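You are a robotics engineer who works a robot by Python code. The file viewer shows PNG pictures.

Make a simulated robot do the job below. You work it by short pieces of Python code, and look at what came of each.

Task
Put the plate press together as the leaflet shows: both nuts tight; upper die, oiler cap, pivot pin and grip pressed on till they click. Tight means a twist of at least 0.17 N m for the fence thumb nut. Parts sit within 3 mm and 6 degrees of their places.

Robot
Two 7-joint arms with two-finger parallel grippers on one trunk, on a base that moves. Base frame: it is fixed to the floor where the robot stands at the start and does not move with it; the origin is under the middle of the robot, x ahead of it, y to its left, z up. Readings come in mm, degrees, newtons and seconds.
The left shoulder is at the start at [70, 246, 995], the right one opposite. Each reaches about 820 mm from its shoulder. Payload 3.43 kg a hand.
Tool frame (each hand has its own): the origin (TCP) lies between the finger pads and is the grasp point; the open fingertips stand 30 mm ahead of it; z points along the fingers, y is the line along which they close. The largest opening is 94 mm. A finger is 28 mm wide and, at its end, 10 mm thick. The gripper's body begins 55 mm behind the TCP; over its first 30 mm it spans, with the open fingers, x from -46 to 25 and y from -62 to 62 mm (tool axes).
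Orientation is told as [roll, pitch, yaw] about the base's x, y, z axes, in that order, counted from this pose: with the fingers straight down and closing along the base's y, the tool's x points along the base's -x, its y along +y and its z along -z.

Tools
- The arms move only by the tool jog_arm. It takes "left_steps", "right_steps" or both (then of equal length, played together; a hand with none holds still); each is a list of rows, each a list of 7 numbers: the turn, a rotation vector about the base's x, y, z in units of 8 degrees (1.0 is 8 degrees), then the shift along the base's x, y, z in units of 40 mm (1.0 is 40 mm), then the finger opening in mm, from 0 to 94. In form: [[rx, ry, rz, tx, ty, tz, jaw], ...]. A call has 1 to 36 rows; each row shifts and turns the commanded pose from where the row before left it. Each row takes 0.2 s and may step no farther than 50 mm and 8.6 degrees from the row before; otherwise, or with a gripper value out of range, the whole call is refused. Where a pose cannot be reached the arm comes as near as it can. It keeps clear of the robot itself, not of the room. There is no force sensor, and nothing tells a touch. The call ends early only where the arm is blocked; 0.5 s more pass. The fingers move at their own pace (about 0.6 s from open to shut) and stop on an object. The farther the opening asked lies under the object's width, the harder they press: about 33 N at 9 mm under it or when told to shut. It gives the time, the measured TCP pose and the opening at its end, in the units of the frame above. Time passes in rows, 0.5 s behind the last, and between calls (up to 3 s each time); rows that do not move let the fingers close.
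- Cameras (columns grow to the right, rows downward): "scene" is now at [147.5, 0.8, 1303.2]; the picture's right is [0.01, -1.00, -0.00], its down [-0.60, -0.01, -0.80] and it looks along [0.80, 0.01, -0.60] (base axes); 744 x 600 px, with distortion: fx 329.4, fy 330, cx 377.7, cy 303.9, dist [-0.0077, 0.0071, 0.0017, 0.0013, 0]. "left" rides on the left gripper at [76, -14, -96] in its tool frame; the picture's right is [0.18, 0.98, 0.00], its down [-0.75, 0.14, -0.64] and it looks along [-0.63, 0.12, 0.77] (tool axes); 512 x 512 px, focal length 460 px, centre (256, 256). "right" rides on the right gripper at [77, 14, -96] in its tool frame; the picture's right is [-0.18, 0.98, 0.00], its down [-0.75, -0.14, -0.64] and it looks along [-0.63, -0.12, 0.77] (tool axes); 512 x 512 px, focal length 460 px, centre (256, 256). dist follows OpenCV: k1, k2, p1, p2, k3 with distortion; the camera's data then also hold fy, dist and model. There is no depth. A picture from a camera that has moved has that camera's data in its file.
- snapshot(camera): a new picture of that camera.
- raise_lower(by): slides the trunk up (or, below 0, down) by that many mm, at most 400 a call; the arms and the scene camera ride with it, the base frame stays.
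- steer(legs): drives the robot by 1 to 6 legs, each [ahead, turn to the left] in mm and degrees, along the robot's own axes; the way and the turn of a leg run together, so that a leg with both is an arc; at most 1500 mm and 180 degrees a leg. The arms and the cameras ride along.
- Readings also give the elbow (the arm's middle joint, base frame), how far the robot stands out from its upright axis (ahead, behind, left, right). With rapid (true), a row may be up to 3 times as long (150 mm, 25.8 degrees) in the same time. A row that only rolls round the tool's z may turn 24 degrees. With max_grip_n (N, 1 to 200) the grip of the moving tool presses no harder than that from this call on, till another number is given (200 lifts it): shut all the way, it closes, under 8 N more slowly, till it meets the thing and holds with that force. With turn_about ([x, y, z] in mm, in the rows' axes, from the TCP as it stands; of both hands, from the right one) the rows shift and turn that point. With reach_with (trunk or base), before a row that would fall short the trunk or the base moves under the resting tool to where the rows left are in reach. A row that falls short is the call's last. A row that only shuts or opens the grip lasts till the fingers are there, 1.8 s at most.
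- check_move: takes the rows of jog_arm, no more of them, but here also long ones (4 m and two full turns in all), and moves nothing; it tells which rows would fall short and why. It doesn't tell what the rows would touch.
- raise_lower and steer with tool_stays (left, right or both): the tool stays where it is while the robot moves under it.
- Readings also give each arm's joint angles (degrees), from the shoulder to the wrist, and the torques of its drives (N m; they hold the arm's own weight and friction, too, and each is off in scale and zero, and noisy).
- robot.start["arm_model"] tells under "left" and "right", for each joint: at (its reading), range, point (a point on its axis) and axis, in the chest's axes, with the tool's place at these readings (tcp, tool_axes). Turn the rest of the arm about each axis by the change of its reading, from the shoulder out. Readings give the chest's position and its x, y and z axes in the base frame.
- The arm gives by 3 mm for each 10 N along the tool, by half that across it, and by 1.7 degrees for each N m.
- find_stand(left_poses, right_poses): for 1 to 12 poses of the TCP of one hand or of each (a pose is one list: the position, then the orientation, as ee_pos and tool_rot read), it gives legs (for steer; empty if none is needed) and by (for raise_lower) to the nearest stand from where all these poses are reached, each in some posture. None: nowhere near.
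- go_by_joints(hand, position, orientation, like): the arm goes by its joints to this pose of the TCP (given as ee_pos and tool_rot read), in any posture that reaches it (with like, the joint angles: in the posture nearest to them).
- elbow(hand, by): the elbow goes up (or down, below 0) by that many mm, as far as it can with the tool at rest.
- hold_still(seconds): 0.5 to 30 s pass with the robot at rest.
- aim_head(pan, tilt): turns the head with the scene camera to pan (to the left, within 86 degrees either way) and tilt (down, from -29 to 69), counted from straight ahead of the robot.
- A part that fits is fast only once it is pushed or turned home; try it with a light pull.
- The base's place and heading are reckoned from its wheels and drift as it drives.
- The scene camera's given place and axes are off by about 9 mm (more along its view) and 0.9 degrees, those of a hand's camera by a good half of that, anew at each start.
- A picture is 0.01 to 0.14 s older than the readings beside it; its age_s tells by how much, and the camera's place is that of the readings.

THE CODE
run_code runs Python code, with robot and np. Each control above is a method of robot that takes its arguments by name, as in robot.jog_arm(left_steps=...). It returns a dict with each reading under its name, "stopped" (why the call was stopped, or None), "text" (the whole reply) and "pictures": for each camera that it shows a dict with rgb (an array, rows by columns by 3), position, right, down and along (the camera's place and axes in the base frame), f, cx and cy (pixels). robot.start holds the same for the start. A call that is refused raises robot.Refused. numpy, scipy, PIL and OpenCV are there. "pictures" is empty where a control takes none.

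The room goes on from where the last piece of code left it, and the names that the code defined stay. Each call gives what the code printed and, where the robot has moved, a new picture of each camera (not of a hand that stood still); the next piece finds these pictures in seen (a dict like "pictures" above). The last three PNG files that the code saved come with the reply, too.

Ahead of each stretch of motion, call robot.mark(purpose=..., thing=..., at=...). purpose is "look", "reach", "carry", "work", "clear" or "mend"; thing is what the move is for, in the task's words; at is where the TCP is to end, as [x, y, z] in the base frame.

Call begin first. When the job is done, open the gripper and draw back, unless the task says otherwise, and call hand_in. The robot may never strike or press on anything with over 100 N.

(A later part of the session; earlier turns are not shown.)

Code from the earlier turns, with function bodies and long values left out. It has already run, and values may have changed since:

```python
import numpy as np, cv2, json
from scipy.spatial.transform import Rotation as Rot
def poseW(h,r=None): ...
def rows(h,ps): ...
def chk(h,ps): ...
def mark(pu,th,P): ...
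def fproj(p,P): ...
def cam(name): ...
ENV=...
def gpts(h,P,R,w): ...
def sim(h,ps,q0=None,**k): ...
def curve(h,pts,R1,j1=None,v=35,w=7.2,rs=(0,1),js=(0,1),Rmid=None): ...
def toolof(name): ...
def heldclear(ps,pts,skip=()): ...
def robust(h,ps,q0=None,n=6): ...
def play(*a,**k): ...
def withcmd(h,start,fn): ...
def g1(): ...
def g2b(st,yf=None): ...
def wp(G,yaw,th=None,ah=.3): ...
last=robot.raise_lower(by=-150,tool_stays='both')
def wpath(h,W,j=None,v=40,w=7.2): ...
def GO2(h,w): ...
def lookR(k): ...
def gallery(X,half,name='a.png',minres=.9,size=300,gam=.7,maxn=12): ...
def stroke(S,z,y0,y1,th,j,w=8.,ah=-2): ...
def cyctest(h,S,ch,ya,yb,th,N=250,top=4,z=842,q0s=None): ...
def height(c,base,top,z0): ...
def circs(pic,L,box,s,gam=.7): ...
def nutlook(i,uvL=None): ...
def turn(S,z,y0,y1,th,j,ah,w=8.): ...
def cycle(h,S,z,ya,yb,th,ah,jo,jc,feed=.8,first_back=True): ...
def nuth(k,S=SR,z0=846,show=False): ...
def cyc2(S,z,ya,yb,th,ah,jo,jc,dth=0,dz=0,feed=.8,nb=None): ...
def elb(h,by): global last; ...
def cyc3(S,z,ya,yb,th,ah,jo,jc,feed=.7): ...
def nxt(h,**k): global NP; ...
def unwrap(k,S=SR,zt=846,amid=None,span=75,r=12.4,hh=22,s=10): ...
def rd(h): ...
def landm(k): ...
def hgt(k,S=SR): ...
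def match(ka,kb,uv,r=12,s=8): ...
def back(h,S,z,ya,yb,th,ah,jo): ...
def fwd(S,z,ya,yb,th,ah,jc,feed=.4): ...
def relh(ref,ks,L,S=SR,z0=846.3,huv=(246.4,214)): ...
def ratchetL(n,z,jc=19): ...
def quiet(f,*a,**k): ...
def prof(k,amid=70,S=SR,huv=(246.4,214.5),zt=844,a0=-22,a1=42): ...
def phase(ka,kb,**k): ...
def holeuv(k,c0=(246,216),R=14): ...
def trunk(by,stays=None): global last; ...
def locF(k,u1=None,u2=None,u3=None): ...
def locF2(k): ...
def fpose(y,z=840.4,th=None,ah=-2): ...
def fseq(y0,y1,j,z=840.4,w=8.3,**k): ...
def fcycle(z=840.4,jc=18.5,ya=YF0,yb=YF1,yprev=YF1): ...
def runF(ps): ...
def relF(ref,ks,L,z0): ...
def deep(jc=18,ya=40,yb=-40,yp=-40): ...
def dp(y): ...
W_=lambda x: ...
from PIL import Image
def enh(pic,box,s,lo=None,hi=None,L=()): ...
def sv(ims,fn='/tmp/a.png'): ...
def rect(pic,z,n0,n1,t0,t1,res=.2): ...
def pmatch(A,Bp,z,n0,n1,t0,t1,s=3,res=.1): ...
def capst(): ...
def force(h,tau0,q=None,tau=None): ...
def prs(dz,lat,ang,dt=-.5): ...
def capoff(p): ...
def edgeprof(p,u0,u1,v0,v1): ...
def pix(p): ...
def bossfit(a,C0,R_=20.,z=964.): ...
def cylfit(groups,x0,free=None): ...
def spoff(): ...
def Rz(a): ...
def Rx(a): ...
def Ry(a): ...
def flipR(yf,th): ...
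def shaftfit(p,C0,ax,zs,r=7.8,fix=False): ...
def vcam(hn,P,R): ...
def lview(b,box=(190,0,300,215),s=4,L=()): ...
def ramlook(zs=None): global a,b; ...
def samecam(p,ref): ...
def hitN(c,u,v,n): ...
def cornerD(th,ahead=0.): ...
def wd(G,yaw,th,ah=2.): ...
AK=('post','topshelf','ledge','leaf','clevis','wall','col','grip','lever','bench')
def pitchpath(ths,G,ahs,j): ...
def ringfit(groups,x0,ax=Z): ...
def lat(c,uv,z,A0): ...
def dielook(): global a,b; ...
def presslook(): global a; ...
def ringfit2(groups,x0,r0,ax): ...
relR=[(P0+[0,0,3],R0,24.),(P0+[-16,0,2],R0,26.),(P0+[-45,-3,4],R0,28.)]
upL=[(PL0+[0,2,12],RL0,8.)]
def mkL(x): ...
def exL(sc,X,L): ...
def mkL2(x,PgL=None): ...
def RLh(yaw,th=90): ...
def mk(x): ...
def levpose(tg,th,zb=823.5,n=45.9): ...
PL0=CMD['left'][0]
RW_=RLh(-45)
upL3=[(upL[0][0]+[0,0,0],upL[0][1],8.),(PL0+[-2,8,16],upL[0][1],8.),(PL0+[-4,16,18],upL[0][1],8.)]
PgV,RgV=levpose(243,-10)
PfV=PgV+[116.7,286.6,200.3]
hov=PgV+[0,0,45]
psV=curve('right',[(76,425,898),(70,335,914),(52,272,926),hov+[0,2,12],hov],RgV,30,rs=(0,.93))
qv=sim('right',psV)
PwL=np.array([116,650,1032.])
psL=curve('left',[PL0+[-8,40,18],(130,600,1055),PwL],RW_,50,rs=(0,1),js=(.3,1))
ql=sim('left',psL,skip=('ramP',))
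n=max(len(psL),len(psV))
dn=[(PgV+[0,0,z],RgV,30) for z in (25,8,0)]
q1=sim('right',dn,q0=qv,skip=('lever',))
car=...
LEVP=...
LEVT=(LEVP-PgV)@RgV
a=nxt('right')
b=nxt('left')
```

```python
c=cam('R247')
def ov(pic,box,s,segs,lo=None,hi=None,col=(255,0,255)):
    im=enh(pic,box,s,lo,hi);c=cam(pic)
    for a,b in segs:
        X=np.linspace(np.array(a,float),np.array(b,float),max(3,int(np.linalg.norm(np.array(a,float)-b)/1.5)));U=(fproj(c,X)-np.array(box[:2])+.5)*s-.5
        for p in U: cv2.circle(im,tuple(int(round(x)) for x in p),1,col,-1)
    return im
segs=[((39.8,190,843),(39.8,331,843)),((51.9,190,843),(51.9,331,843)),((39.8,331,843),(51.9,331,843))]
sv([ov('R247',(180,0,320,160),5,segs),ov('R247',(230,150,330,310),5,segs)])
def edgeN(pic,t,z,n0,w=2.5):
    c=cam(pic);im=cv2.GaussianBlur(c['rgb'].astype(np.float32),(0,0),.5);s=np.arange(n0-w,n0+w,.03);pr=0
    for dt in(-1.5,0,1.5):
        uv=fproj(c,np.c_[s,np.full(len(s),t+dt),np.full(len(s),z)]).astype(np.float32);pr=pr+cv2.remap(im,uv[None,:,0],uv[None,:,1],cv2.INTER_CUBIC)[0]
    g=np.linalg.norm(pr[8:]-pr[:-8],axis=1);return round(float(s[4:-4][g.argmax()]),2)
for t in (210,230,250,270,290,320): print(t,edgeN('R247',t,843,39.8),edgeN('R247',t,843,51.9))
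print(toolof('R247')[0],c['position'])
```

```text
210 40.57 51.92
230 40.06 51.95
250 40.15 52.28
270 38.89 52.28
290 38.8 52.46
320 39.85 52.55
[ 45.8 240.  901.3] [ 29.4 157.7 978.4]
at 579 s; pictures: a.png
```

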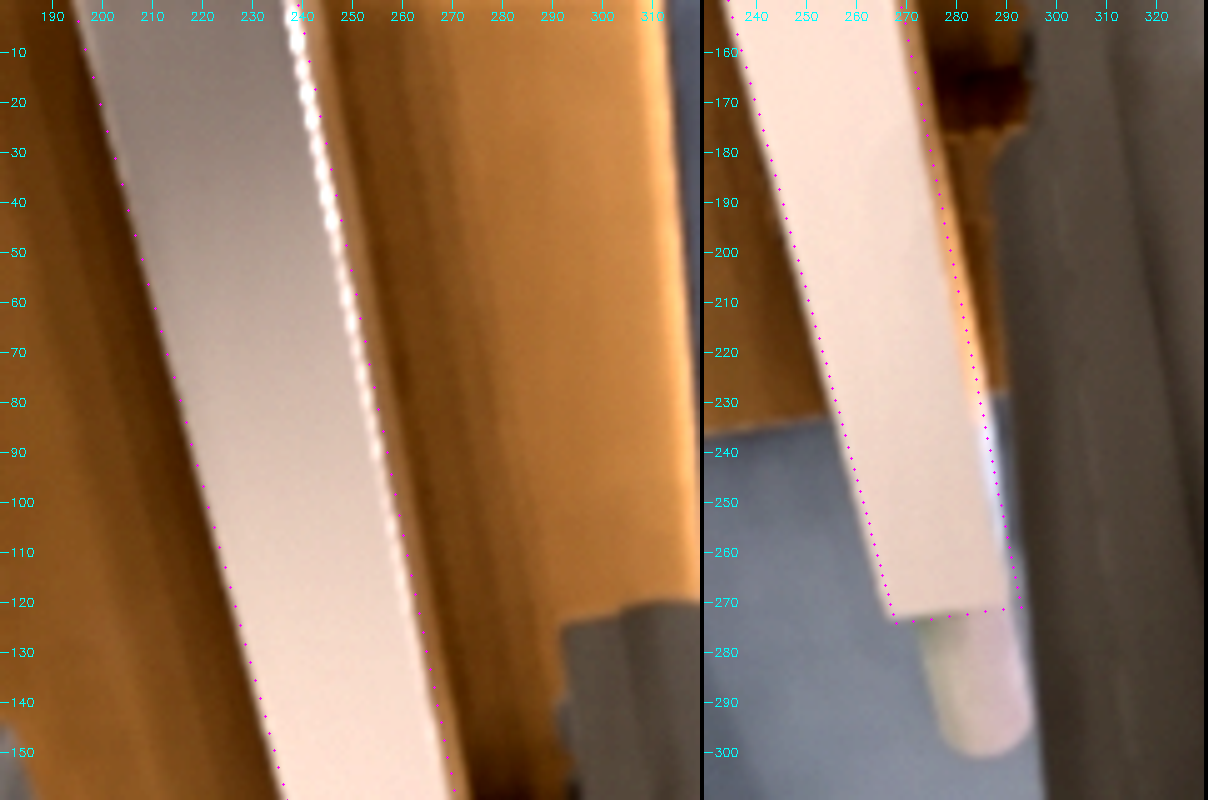

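```python
Pg=np.array([46.3,239.0,853.2])
dn=[(Pg+[0,0,22],RgV,28),(Pg+[0,0,6],RgV,24),(Pg,RgV,22),(Pg,RgV,22)]
chk('right',dn)
mark('reach','lever',Pg)
play(right=dn)
tau0=np.array(last['right_joint torques'])
a=nxt('right')
play(right=[(Pg,RgV,2.)],max_grip_n=200)
b=nxt('right');print(a,b,force('right',tau0),toolof(a)[0],toolof(b)[0])
sv([ov(x,(150,0,370,360),3,segs) for x in (a,b)])
```

```text
every row is in reach
["right joints allow a turn about the tool's z of: [80.0, -280.0]"]
right P [ 46.1 240.3 857.4] err [-0.2  1.3  4.2] rot err [-0.1 -0.1  0.4] jaw 22.1 elbow [-231.3   41.4 1131.7] q [31.6, 63.3, 120.8, 111.5, 43.1, 85.0, 98.9]
["right joints allow a turn about the tool's z of: [80.0, -280.0]"]
right P [ 46.2 240.4 857.3] err [-0.1  1.4  4.1] rot err [-0.1 -0.2  0.1] jaw 11.6 elbow [-231.3   39.8 1130.9] q [31.6, 63.3, 120.8, 111.4, 43.1, 85.0, 99.0]
R249 R250 [0.3 0.2 0.4] [ 46.4 240.3 857.2] [ 46.5 240.4 857. ]
at 581 s; pictures: scene, right, a.png
```

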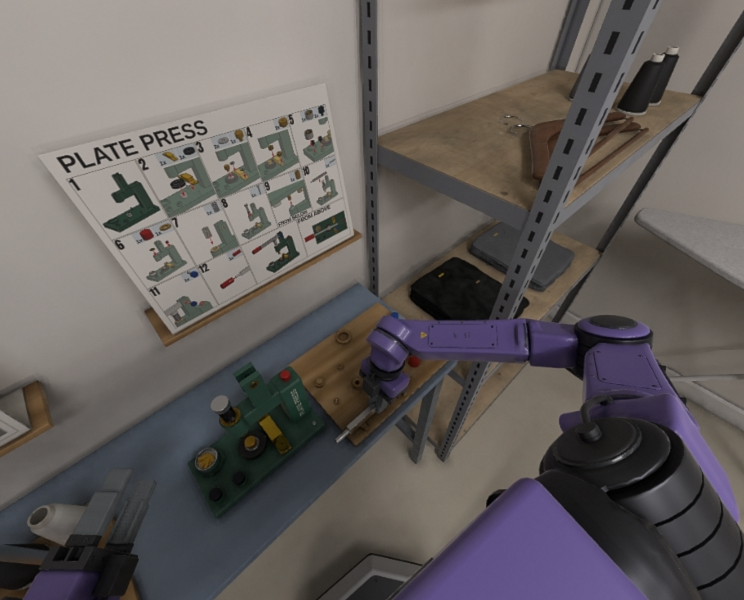

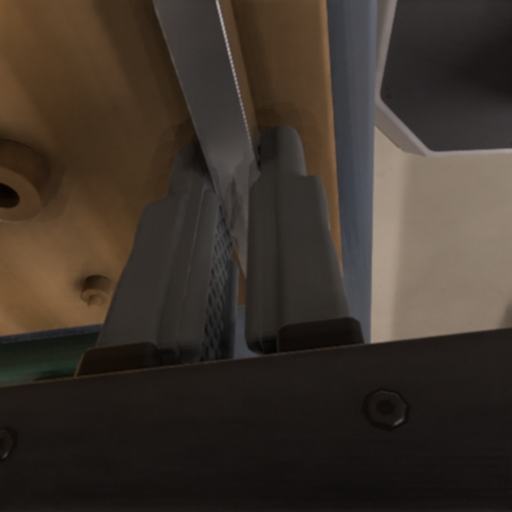

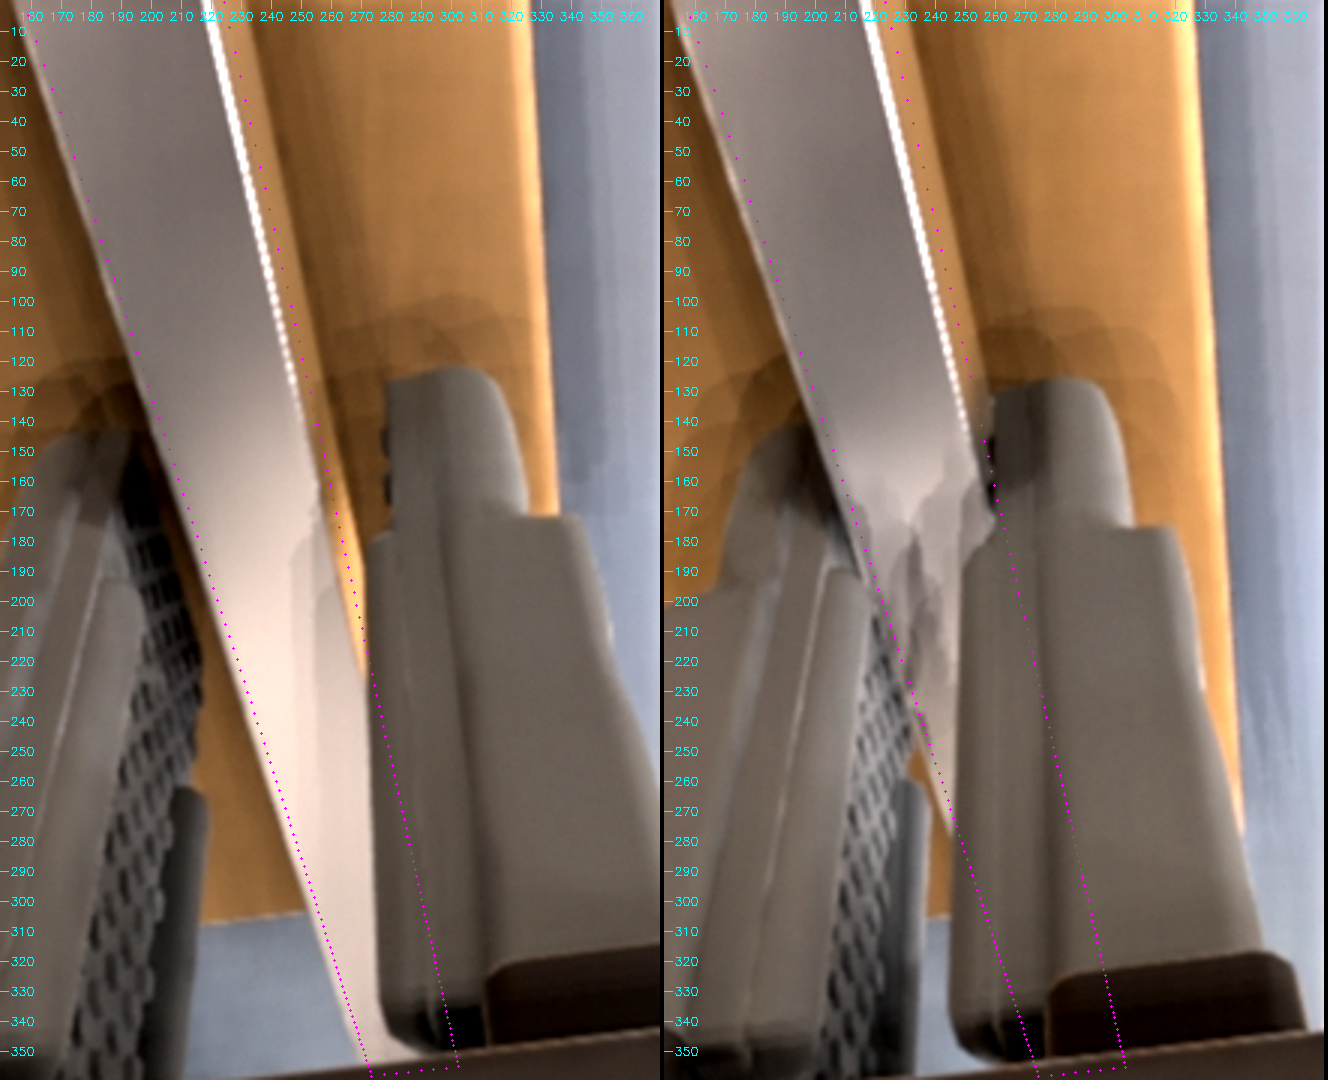

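```python
for k in ('lever','tang'): ENV.pop(k,None)
AK=tuple(k for k in AK if k in ENV)
P_g,R_g=toolof('R250')
LEVT=(LEVP+[0.6,0,0]-P_g)@R_g; HOLE_T=(np.array([46.6,150,832.3])-P_g)@R_g
HOLE=np.array([162.6,436.6,1032.7])
PfV=HOLE-RgV@HOLE_T;print(PfV,HOLE_T)
hv=PfV+[0,-1,35]
car=curve('right',[Pg+[0,0,25],(52,262,930),(80,350,1040),(125,435,1098),(158,492,1102),hv],RgV,2,v=38)
print(len(car));q2=sim('right',car);robust('right',car)
heldclear(car,LEVT,skip=('lsup1','lsup2','tray'))
fl,bl=gpts('left',*poseW('left'),50);GL=np.vstack([fl,bl])
print([round(float(np.linalg.norm((LEVT@R.T+P)[:,None]-GL[None],axis=2).min())) for P,R,j in car])
print([round(float(np.linalg.norm(np.vstack(gpts('right',P,R,12))[:,None]-GL[None],axis=2).min())) for P,R,j in car[-4:]])
chk('right',car+[(PfV,RgV,2)])
```

```text
[ 162.9  526.9 1057.6] [93.3  0.3  8.9]
13
 arm [(74, 'post', 5), (78, 'topshelf', 5), (100, 'leaf', 11)] grip [(19.5, 'clevis*', 9), (39.8, 'ramP*', 12), (49.6, 'lsup2*', 0), (55.5, 'springP*', 12)] arms 60 jmargin 23 end q [74, 12, 113, 88, 35, 123, 110]
   [93, 15, 90, 88, 67, 99, 123] err 0.1 step 10 (58, 'post')
   [80, 14, 105, 88, 46, 115, 116] err 0.1 step 7 (69, 'post')
   [62, 5, 127, 88, 7, 143, 93] err 0.1 step 8 (91, 'post')
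   [69, 9, 118, 88, 25, 130, 105] err 0.1 step 7 (74, 'post')
   [72, 11, 116, 88, 30, 127, 107] err 0.1 step 7 (75, 'post')
   [69, 9, 119, 88, 23, 131, 104] err 0.2 step 7 (80, 'post')
 held [(7.9, 'clevis', 12), (31.8, 'grip', 0), (35.5, 'ramP', 12), (51.0, 'springP', 12)]
[295, 266, 239, 211, 184, 157, 130, 100, 69, 40, 24, 11, 10]
[143, 111, 89, 77]
every row is in reach
at 581 s; pictures: scene
```

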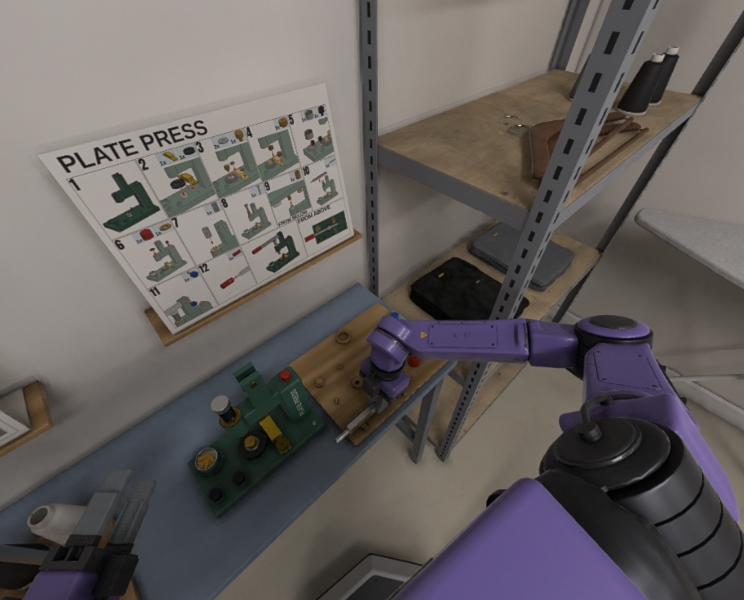

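```python
car=curve('right',[Pg+[0,0,25],(52,264,930),(82,356,1040),(128,440,1101),(159,492,1104),hv],RgV,2,v=36)
sim('right',car);heldclear(car,LEVT,skip=('lsup1','lsup2','tray'))
mark('carry','lever',hv)
play(right=car)
a=nxt('right');b=nxt('left');print(a,b,toolof(a)[0])
sv([cv2.resize(cam(x)['rgb'].astype(np.uint8),None,fx=1.5,fy=1.5,interpolation=cv2.INTER_CUBIC) for x in (a,b)])
```

```text
arm [(75, 'post', 6), (79, 'topshelf', 6), (100, 'leaf', 12)] grip [(20.8, 'clevis*', 9), (39.8, 'ramP*', 13), (47.8, 'lsup2*', 0), (55.5, 'springP*', 13)] arms 60 jmargin 23 end q [74, 12, 113, 88, 34, 123, 110]
 held [(7.9, 'clevis', 13), (31.3, 'grip', 0), (35.5, 'ramP', 13), (51.0, 'springP', 13)]
["right joints allow a turn about the tool's z of: [100.0, -290.0]"]
right P [ 165.7  527.5 1094.1] err [2.8 1.6 1.5] rot err [ 0.  -0.2  0.3] jaw 11.7 elbow [ -12.1  225.7 1181.8] q [73.9, 11.0, 113.3, 87.5, 33.8, 123.9, 109.4]
R251 L252 [ 165.8  527.  1094.6]
at 584 s; pictures: scene, right, a.png
```

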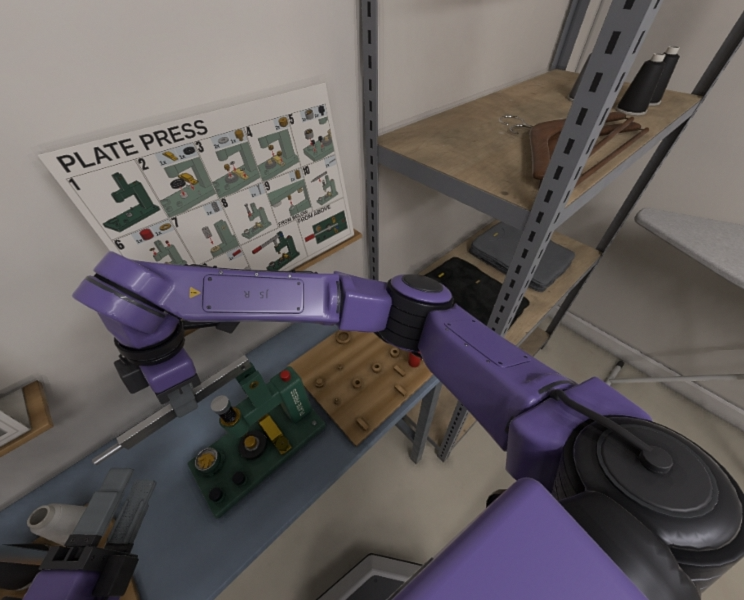

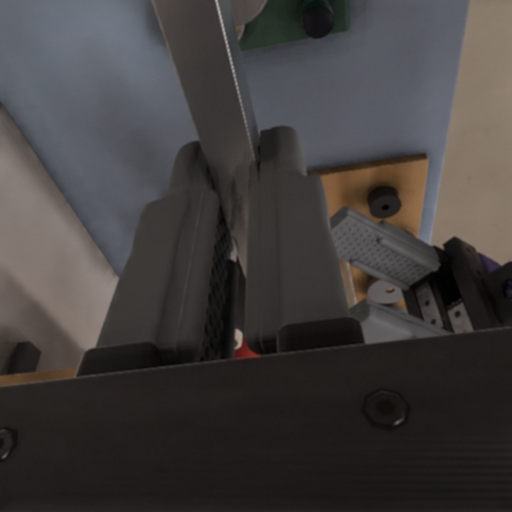

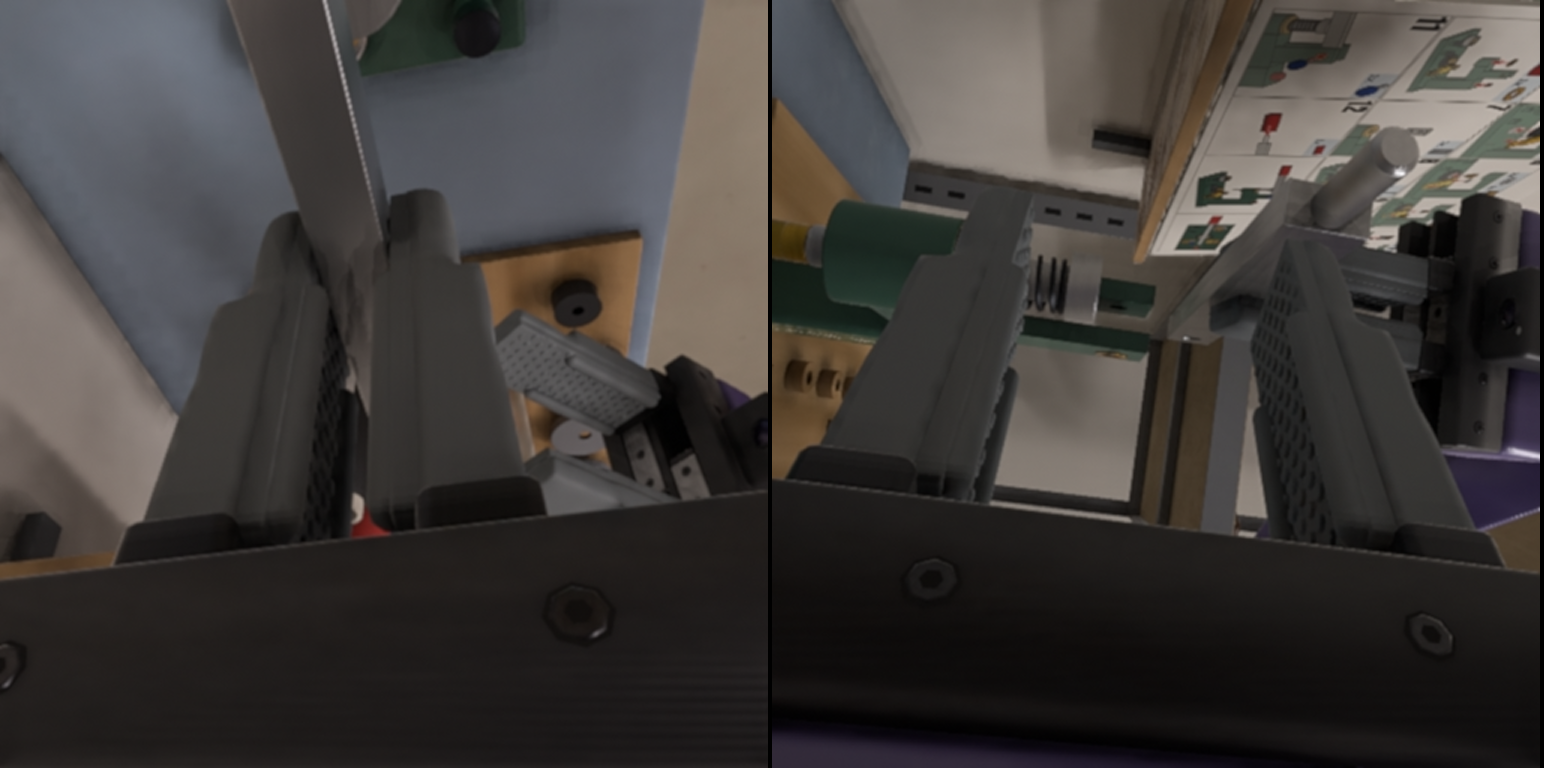

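```python
def boxsegs(n0,n1,t0,t1,z0,z1):
    S=[]
    for n_ in(n0,n1):
        for z_ in(z0,z1): S.append(((n_,t0,z_),(n_,t1,z_)))
        for t_ in(t0,t1): S.append(((n_,t_,z0),(n_,t_,z1)))
    for t_ in(t0,t1):
        for z_ in(z0,z1): S.append(((n0,t_,z_),(n1,t_,z_)))
    return S
def levsegs(P,R):
    f=lambda X:P+R@((np.array(X)+[.6,0,0]-P_g)@R_g)
    return [(f(a),f(b)) for a,b in boxsegs(39.8,51.9,137.4,331,821.5,843)]
CLS=boxsegs(146.1,155.6,419.5,453.5,1000,1048)+boxsegs(169.6,179.1,419.5,453.5,1000,1048)
def ov(pic,box,s,segs,lo=None,hi=None,col=(255,0,255),L=(),step=1.5):
    im=enh(pic,box,s,lo,hi,L);c=cam(pic)
    for a,b in segs:
        X=np.linspace(np.array(a,float),np.array(b,float),max(3,int(np.linalg.norm(np.array(a,float)-b)/step)));U=(fproj(c,X)-np.array(box[:2])+.5)*s-.5
        for p in U: cv2.circle(im,tuple(int(round(x)) for x in p),1,col,-1)
    return im
box=(190,160,330,250)
i1=enh('L252',box,9);i2=ov('L252',box,9,CLS+levsegs(*toolof('R251')),step=2.5,L=[((162.8,495.6,1021),14.2)])
Image.fromarray(np.vstack([i1,i2])).save('/tmp/a.png')
box=(310,70,440,190)
sv([ov('L252',box,8,levsegs(*toolof('R251')))],'/tmp/b.png')
print(cam('L252')['position'])
```

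```text
[ 101.7  773.3 1016.8]
at 584 s; pictures: a.png, b.png
```

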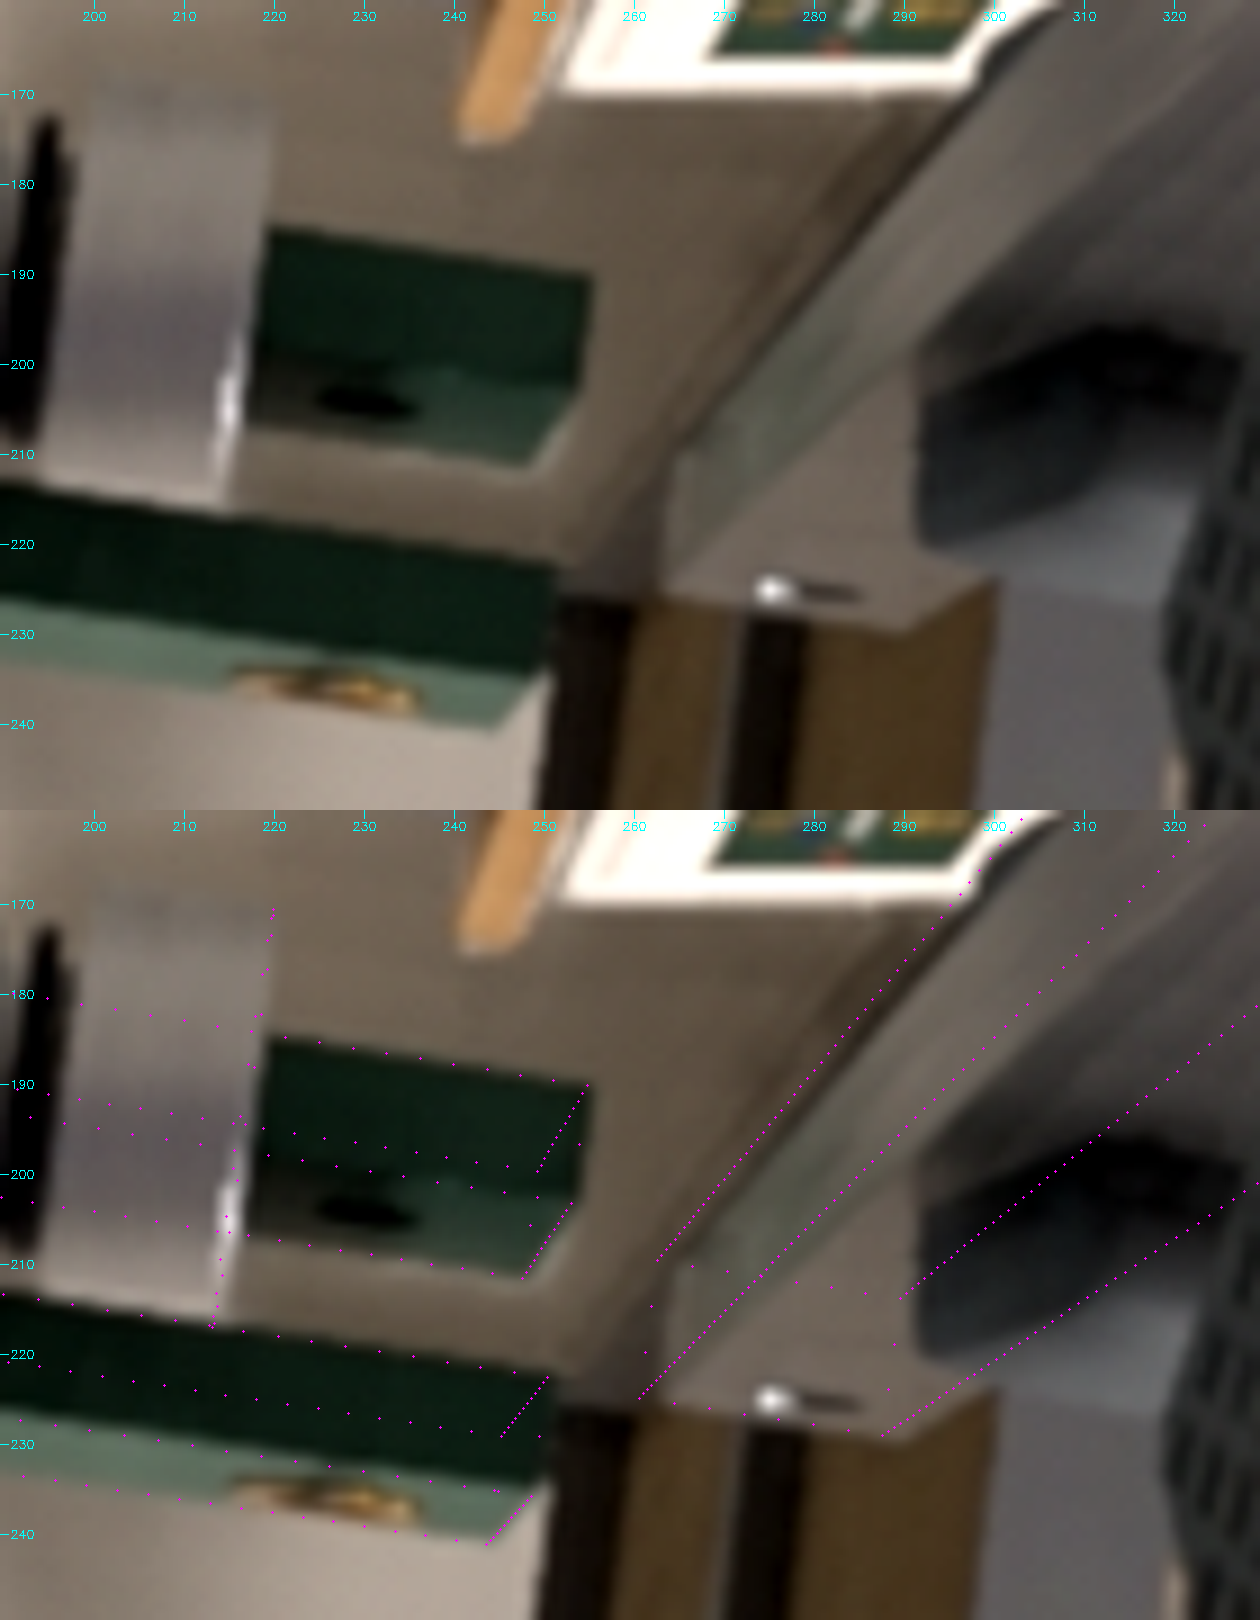

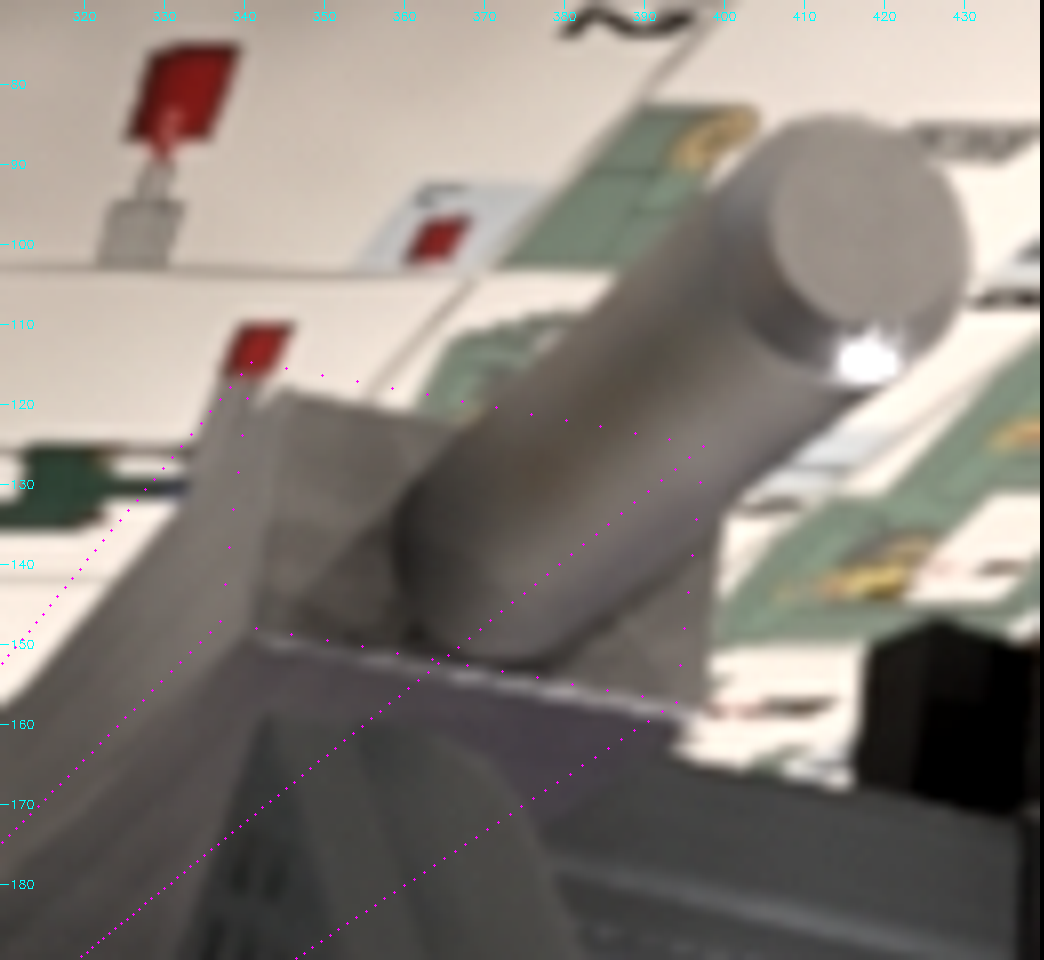

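```python
def hitT(c,u,v,t):
    d=c['along']+c['right']*(u-c['cx'])/c['f']+c['down']*(v-c['cy'])/c['f'];return c['position']+d*(t-c['position'][1])/d[1]
def edgeT(pic,t,z,n0,w=2.,dz=1.5):
    c=cam(pic);im=cv2.GaussianBlur(c['rgb'].astype(np.float32),(0,0),.4);s=np.arange(n0-w,n0+w,.03);pr=0
    for d in(-dz,0,dz):
        uv=fproj(c,np.c_[s,np.full(len(s),t),np.full(len(s),z+d)]).astype(np.float32);pr=pr+cv2.remap(im,uv[None,:,0],uv[None,:,1],cv2.INTER_CUBIC)[0]
    g=np.linalg.norm(pr[12:]-pr[:-12],axis=1);return round(float(s[6:-6][g.argmax()]),2)
c=cam('L252');P,R=toolof('R251');print('hole model',P+R@HOLE_T, 'shoulder',P+R@((np.array([46.45,331,832.3])-P_g)@R_g))
for z in(1030,1038,1044): print('clevis',z,[edgeT('L252',419.5,z,146.1),edgeT('L252',453.5,z,155.6),edgeT('L252',419.5,z,169.6),edgeT('L252',453.5,z,179.1)])
for z in(1063,1070,1076): print('lever',z,edgeT('L252',424,z,160.2))
for u,v in((263,225.4),(290.5,229.7),(264.8,210)): print(hitT(c,u,v,424).round(2))
for u,v in((344.5,118.5),(341,149),(397.5,159.5)): print(hitT(c,u,v,617.6).round(2))
print(hitT(c,418.5,97,650.6))
```

```text
hole model [ 166.1  436.6 1069.7] shoulder [ 165.6  617.6 1070. ]
clevis 1030 [146.56, 156.0, 169.67, 179.14]
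clevis 1038 [146.35, 156.03, 169.76, 179.2]
clevis 1044 [146.32, 156.15, 169.73, 179.29]
lever 1063 159.79
lever 1070 160.09
lever 1076 159.49
[ 159.8  424.  1060.9]
[ 159.8  424.  1082.7]
[ 172.   424.  1060.7]
[ 170.6  617.6 1060.7]
[ 159.2  617.6 1060.8]
[ 159.   617.6 1082.1]
[ 166.4  650.6 1072.7]
at 584 s; pictures: none, as the robot has not moved
```

```python
Rv2=Rot.from_euler('z',-.25,degrees=True).as_matrix()@RgV
P1=hv+[-2.5,0,-9]
mark('carry','lever',P1)
play(right=[(hv+[-2.5,0,-5],Rv2,2),(P1,Rv2,2)])
a=nxt('right');b=nxt('left');samecam(b,'L252');print(a,b,toolof(a)[0]);tauF=np.array(last['right_joint torques'])
P,R=toolof(a);print('hole model',P+R@HOLE_T)
for z in(1054,1061,1067): print('lever',z,edgeT(b,424,z,157.2))
box=(190,160,330,250)
i1=enh(b,box,9);i2=ov(b,box,9,CLS+levsegs(*toolof(a)),step=2.5)
Image.fromarray(np.vstack([i1,i2])).save('/tmp/a.png')
```

```text
["right joints allow a turn about the tool's z of: [100.0, -300.0]"]
right P [ 162.3  528.7 1084.9] err [1.9 2.8 1.3] rot err [ 0.1 -0.1 -0. ] jaw 11.7 elbow [ -15.3  224.  1178.3] q [72.5, 11.4, 113.1, 88.6, 33.2, 123.2, 110.6]
R253 L254 [ 162.   528.  1084.8]
hole model [ 161.5  437.7 1059.9]
lever 1054 155.38
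lever 1061 155.62
lever 1067 155.44
at 585 s; pictures: scene, right, a.png
```

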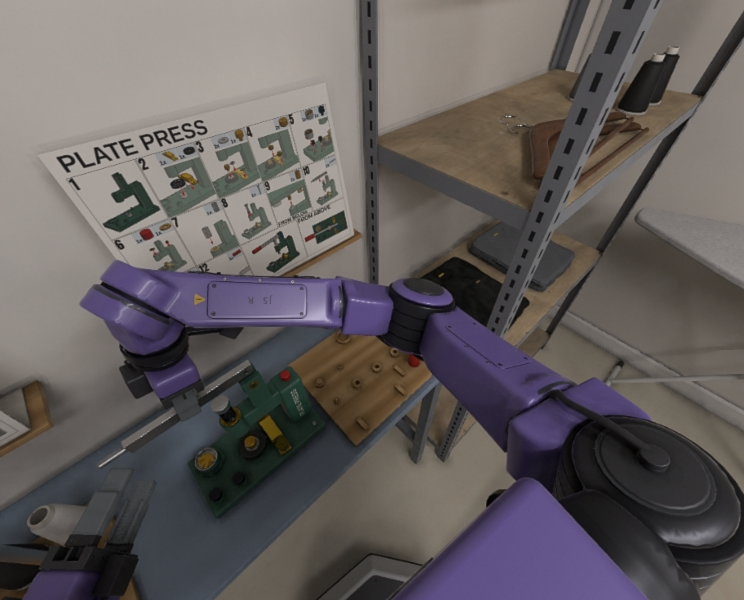

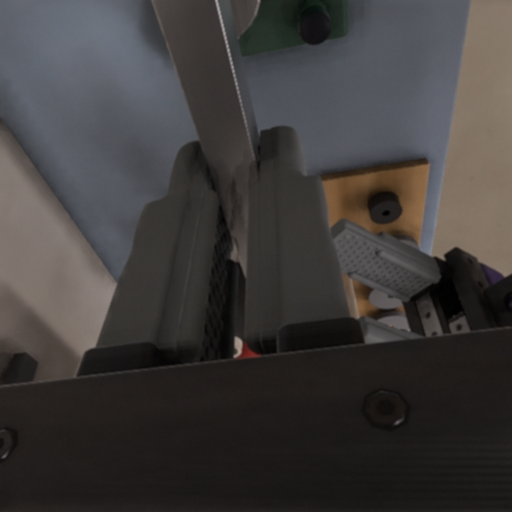

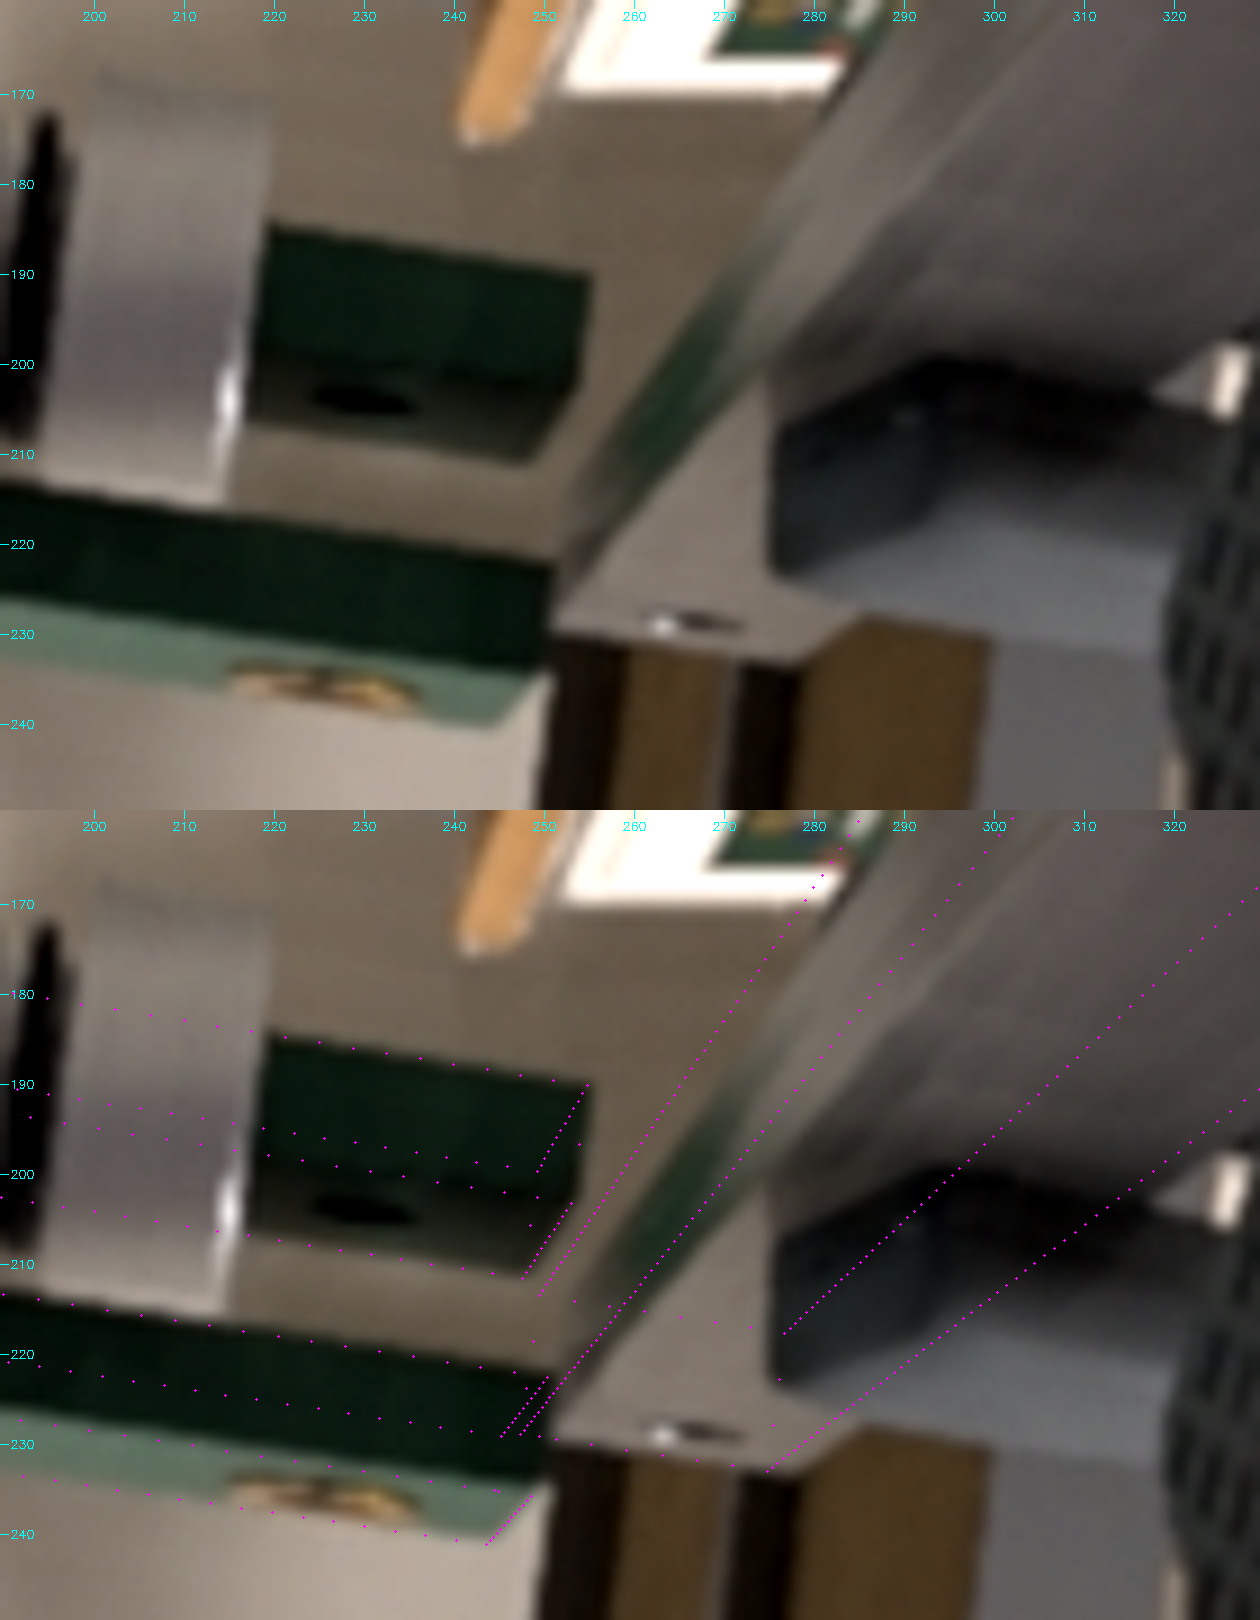

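```python
P2=P1+[1.2,-.8,-1]
mark('carry','lever',P2)
play(right=[(P2,Rv2,2)])
a=nxt('right');b=nxt('left');samecam(b,'L252');print(a,b,toolof(a)[0]);tauF=np.array(last['right_joint torques'])
P,R=toolof(a);print('hole model',P+R@HOLE_T)
for z in(1053,1060,1066): print('lever',z,edgeT(b,424,z,156.7))
for z in(1030,1038,1044): print('clevis',z,[edgeT(b,419.5,z,146.1),edgeT(b,453.5,z,155.6),edgeT(b,419.5,z,169.6),edgeT(b,453.5,z,179.1)])
box=(190,160,330,250)
i1=enh(b,box,9);i2=ov(b,box,9,CLS+levsegs(*toolof(a)),step=2.5)
Image.fromarray(np.vstack([i1,i2])).save('/tmp/a.png')
```

```text
["right joints allow a turn about the tool's z of: [100.0, -300.0]"]
right P [ 163.2  528.  1085.6] err [1.6 2.9 3. ] rot err [0.  0.  0.1] jaw 11.7 elbow [ -15.3  224.  1178.3] q [72.5, 11.4, 113.0, 88.3, 33.3, 123.0, 110.4]
R255 L256 [ 163.1  527.  1085.4]
hole model [ 162.7  436.7 1060.5]
lever 1053 156.62
lever 1060 157.04
lever 1066 156.62
clevis 1030 [146.8, 156.3, 169.73, 179.32]
clevis 1038 [146.44, 156.24, 169.94, 179.38]
clevis 1044 [146.47, 156.15, 169.88, 179.41]
at 586 s; pictures: scene, a.png
```

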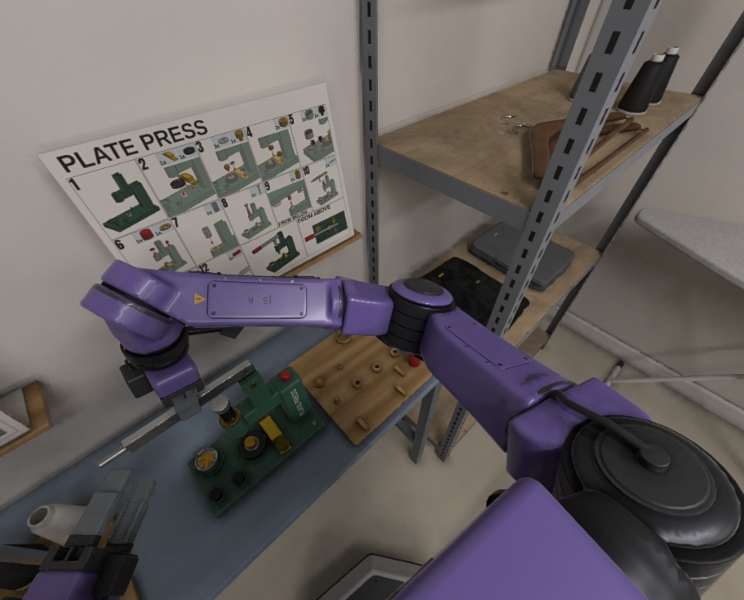

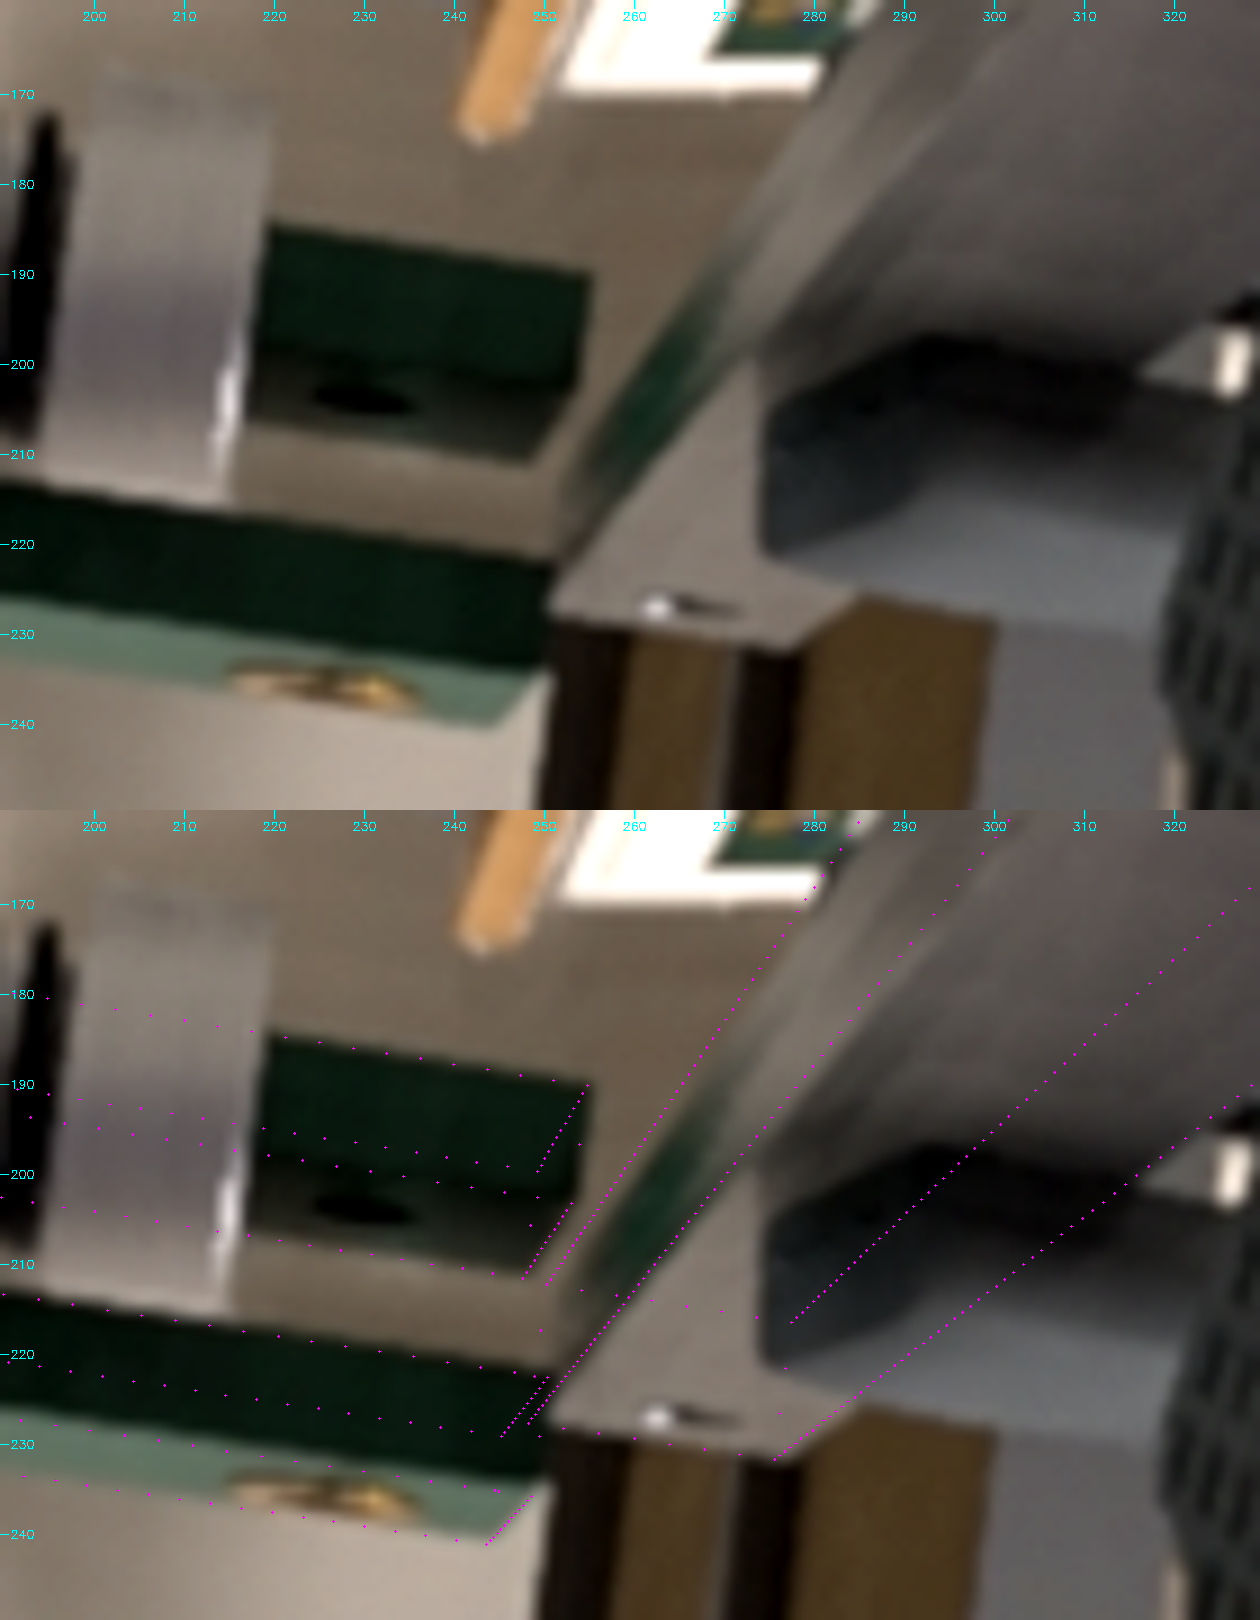

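```python
P3=P2+[.3,0,-8]
mark('carry','lever',P2+[.3,0,-28])
play(right=[(P2+[.3,0,-3],Rv2,2),(P3,Rv2,2)])
a=nxt('right');b=nxt('left');samecam(b,'L252');print(a,b,toolof(a)[0],force('right',tauF))
P,R=toolof(a);print('hole model',P+R@HOLE_T)
for z in(1055,1059): print('lever',z,edgeT(b,424,z,156.7))
box=(190,160,330,250)
i1=enh(b,box,9);i2=ov(b,box,9,CLS+levsegs(*toolof(a)),step=2.5)
Image.fromarray(np.vstack([i1,i2])).save('/tmp/a.png')
```

```text
["right joints allow a turn about the tool's z of: [100.0, -300.0]"]
right P [ 162.2  527.4 1075.4] err [0.4 2.3 0.8] rot err [-0.1 -0.1  0.1] jaw 11.7 elbow [ -19.   224.5 1171.5] q [71.5, 11.7, 112.8, 88.7, 32.9, 122.2, 110.7]
R257 L258 [ 162.3  526.1 1075.5] [-1.8 -1.7  0.2]
hole model [ 161.8  435.8 1050.8]
lever 1055 155.84
lever 1059 155.93
at 587 s; pictures: scene, right, a.png
```

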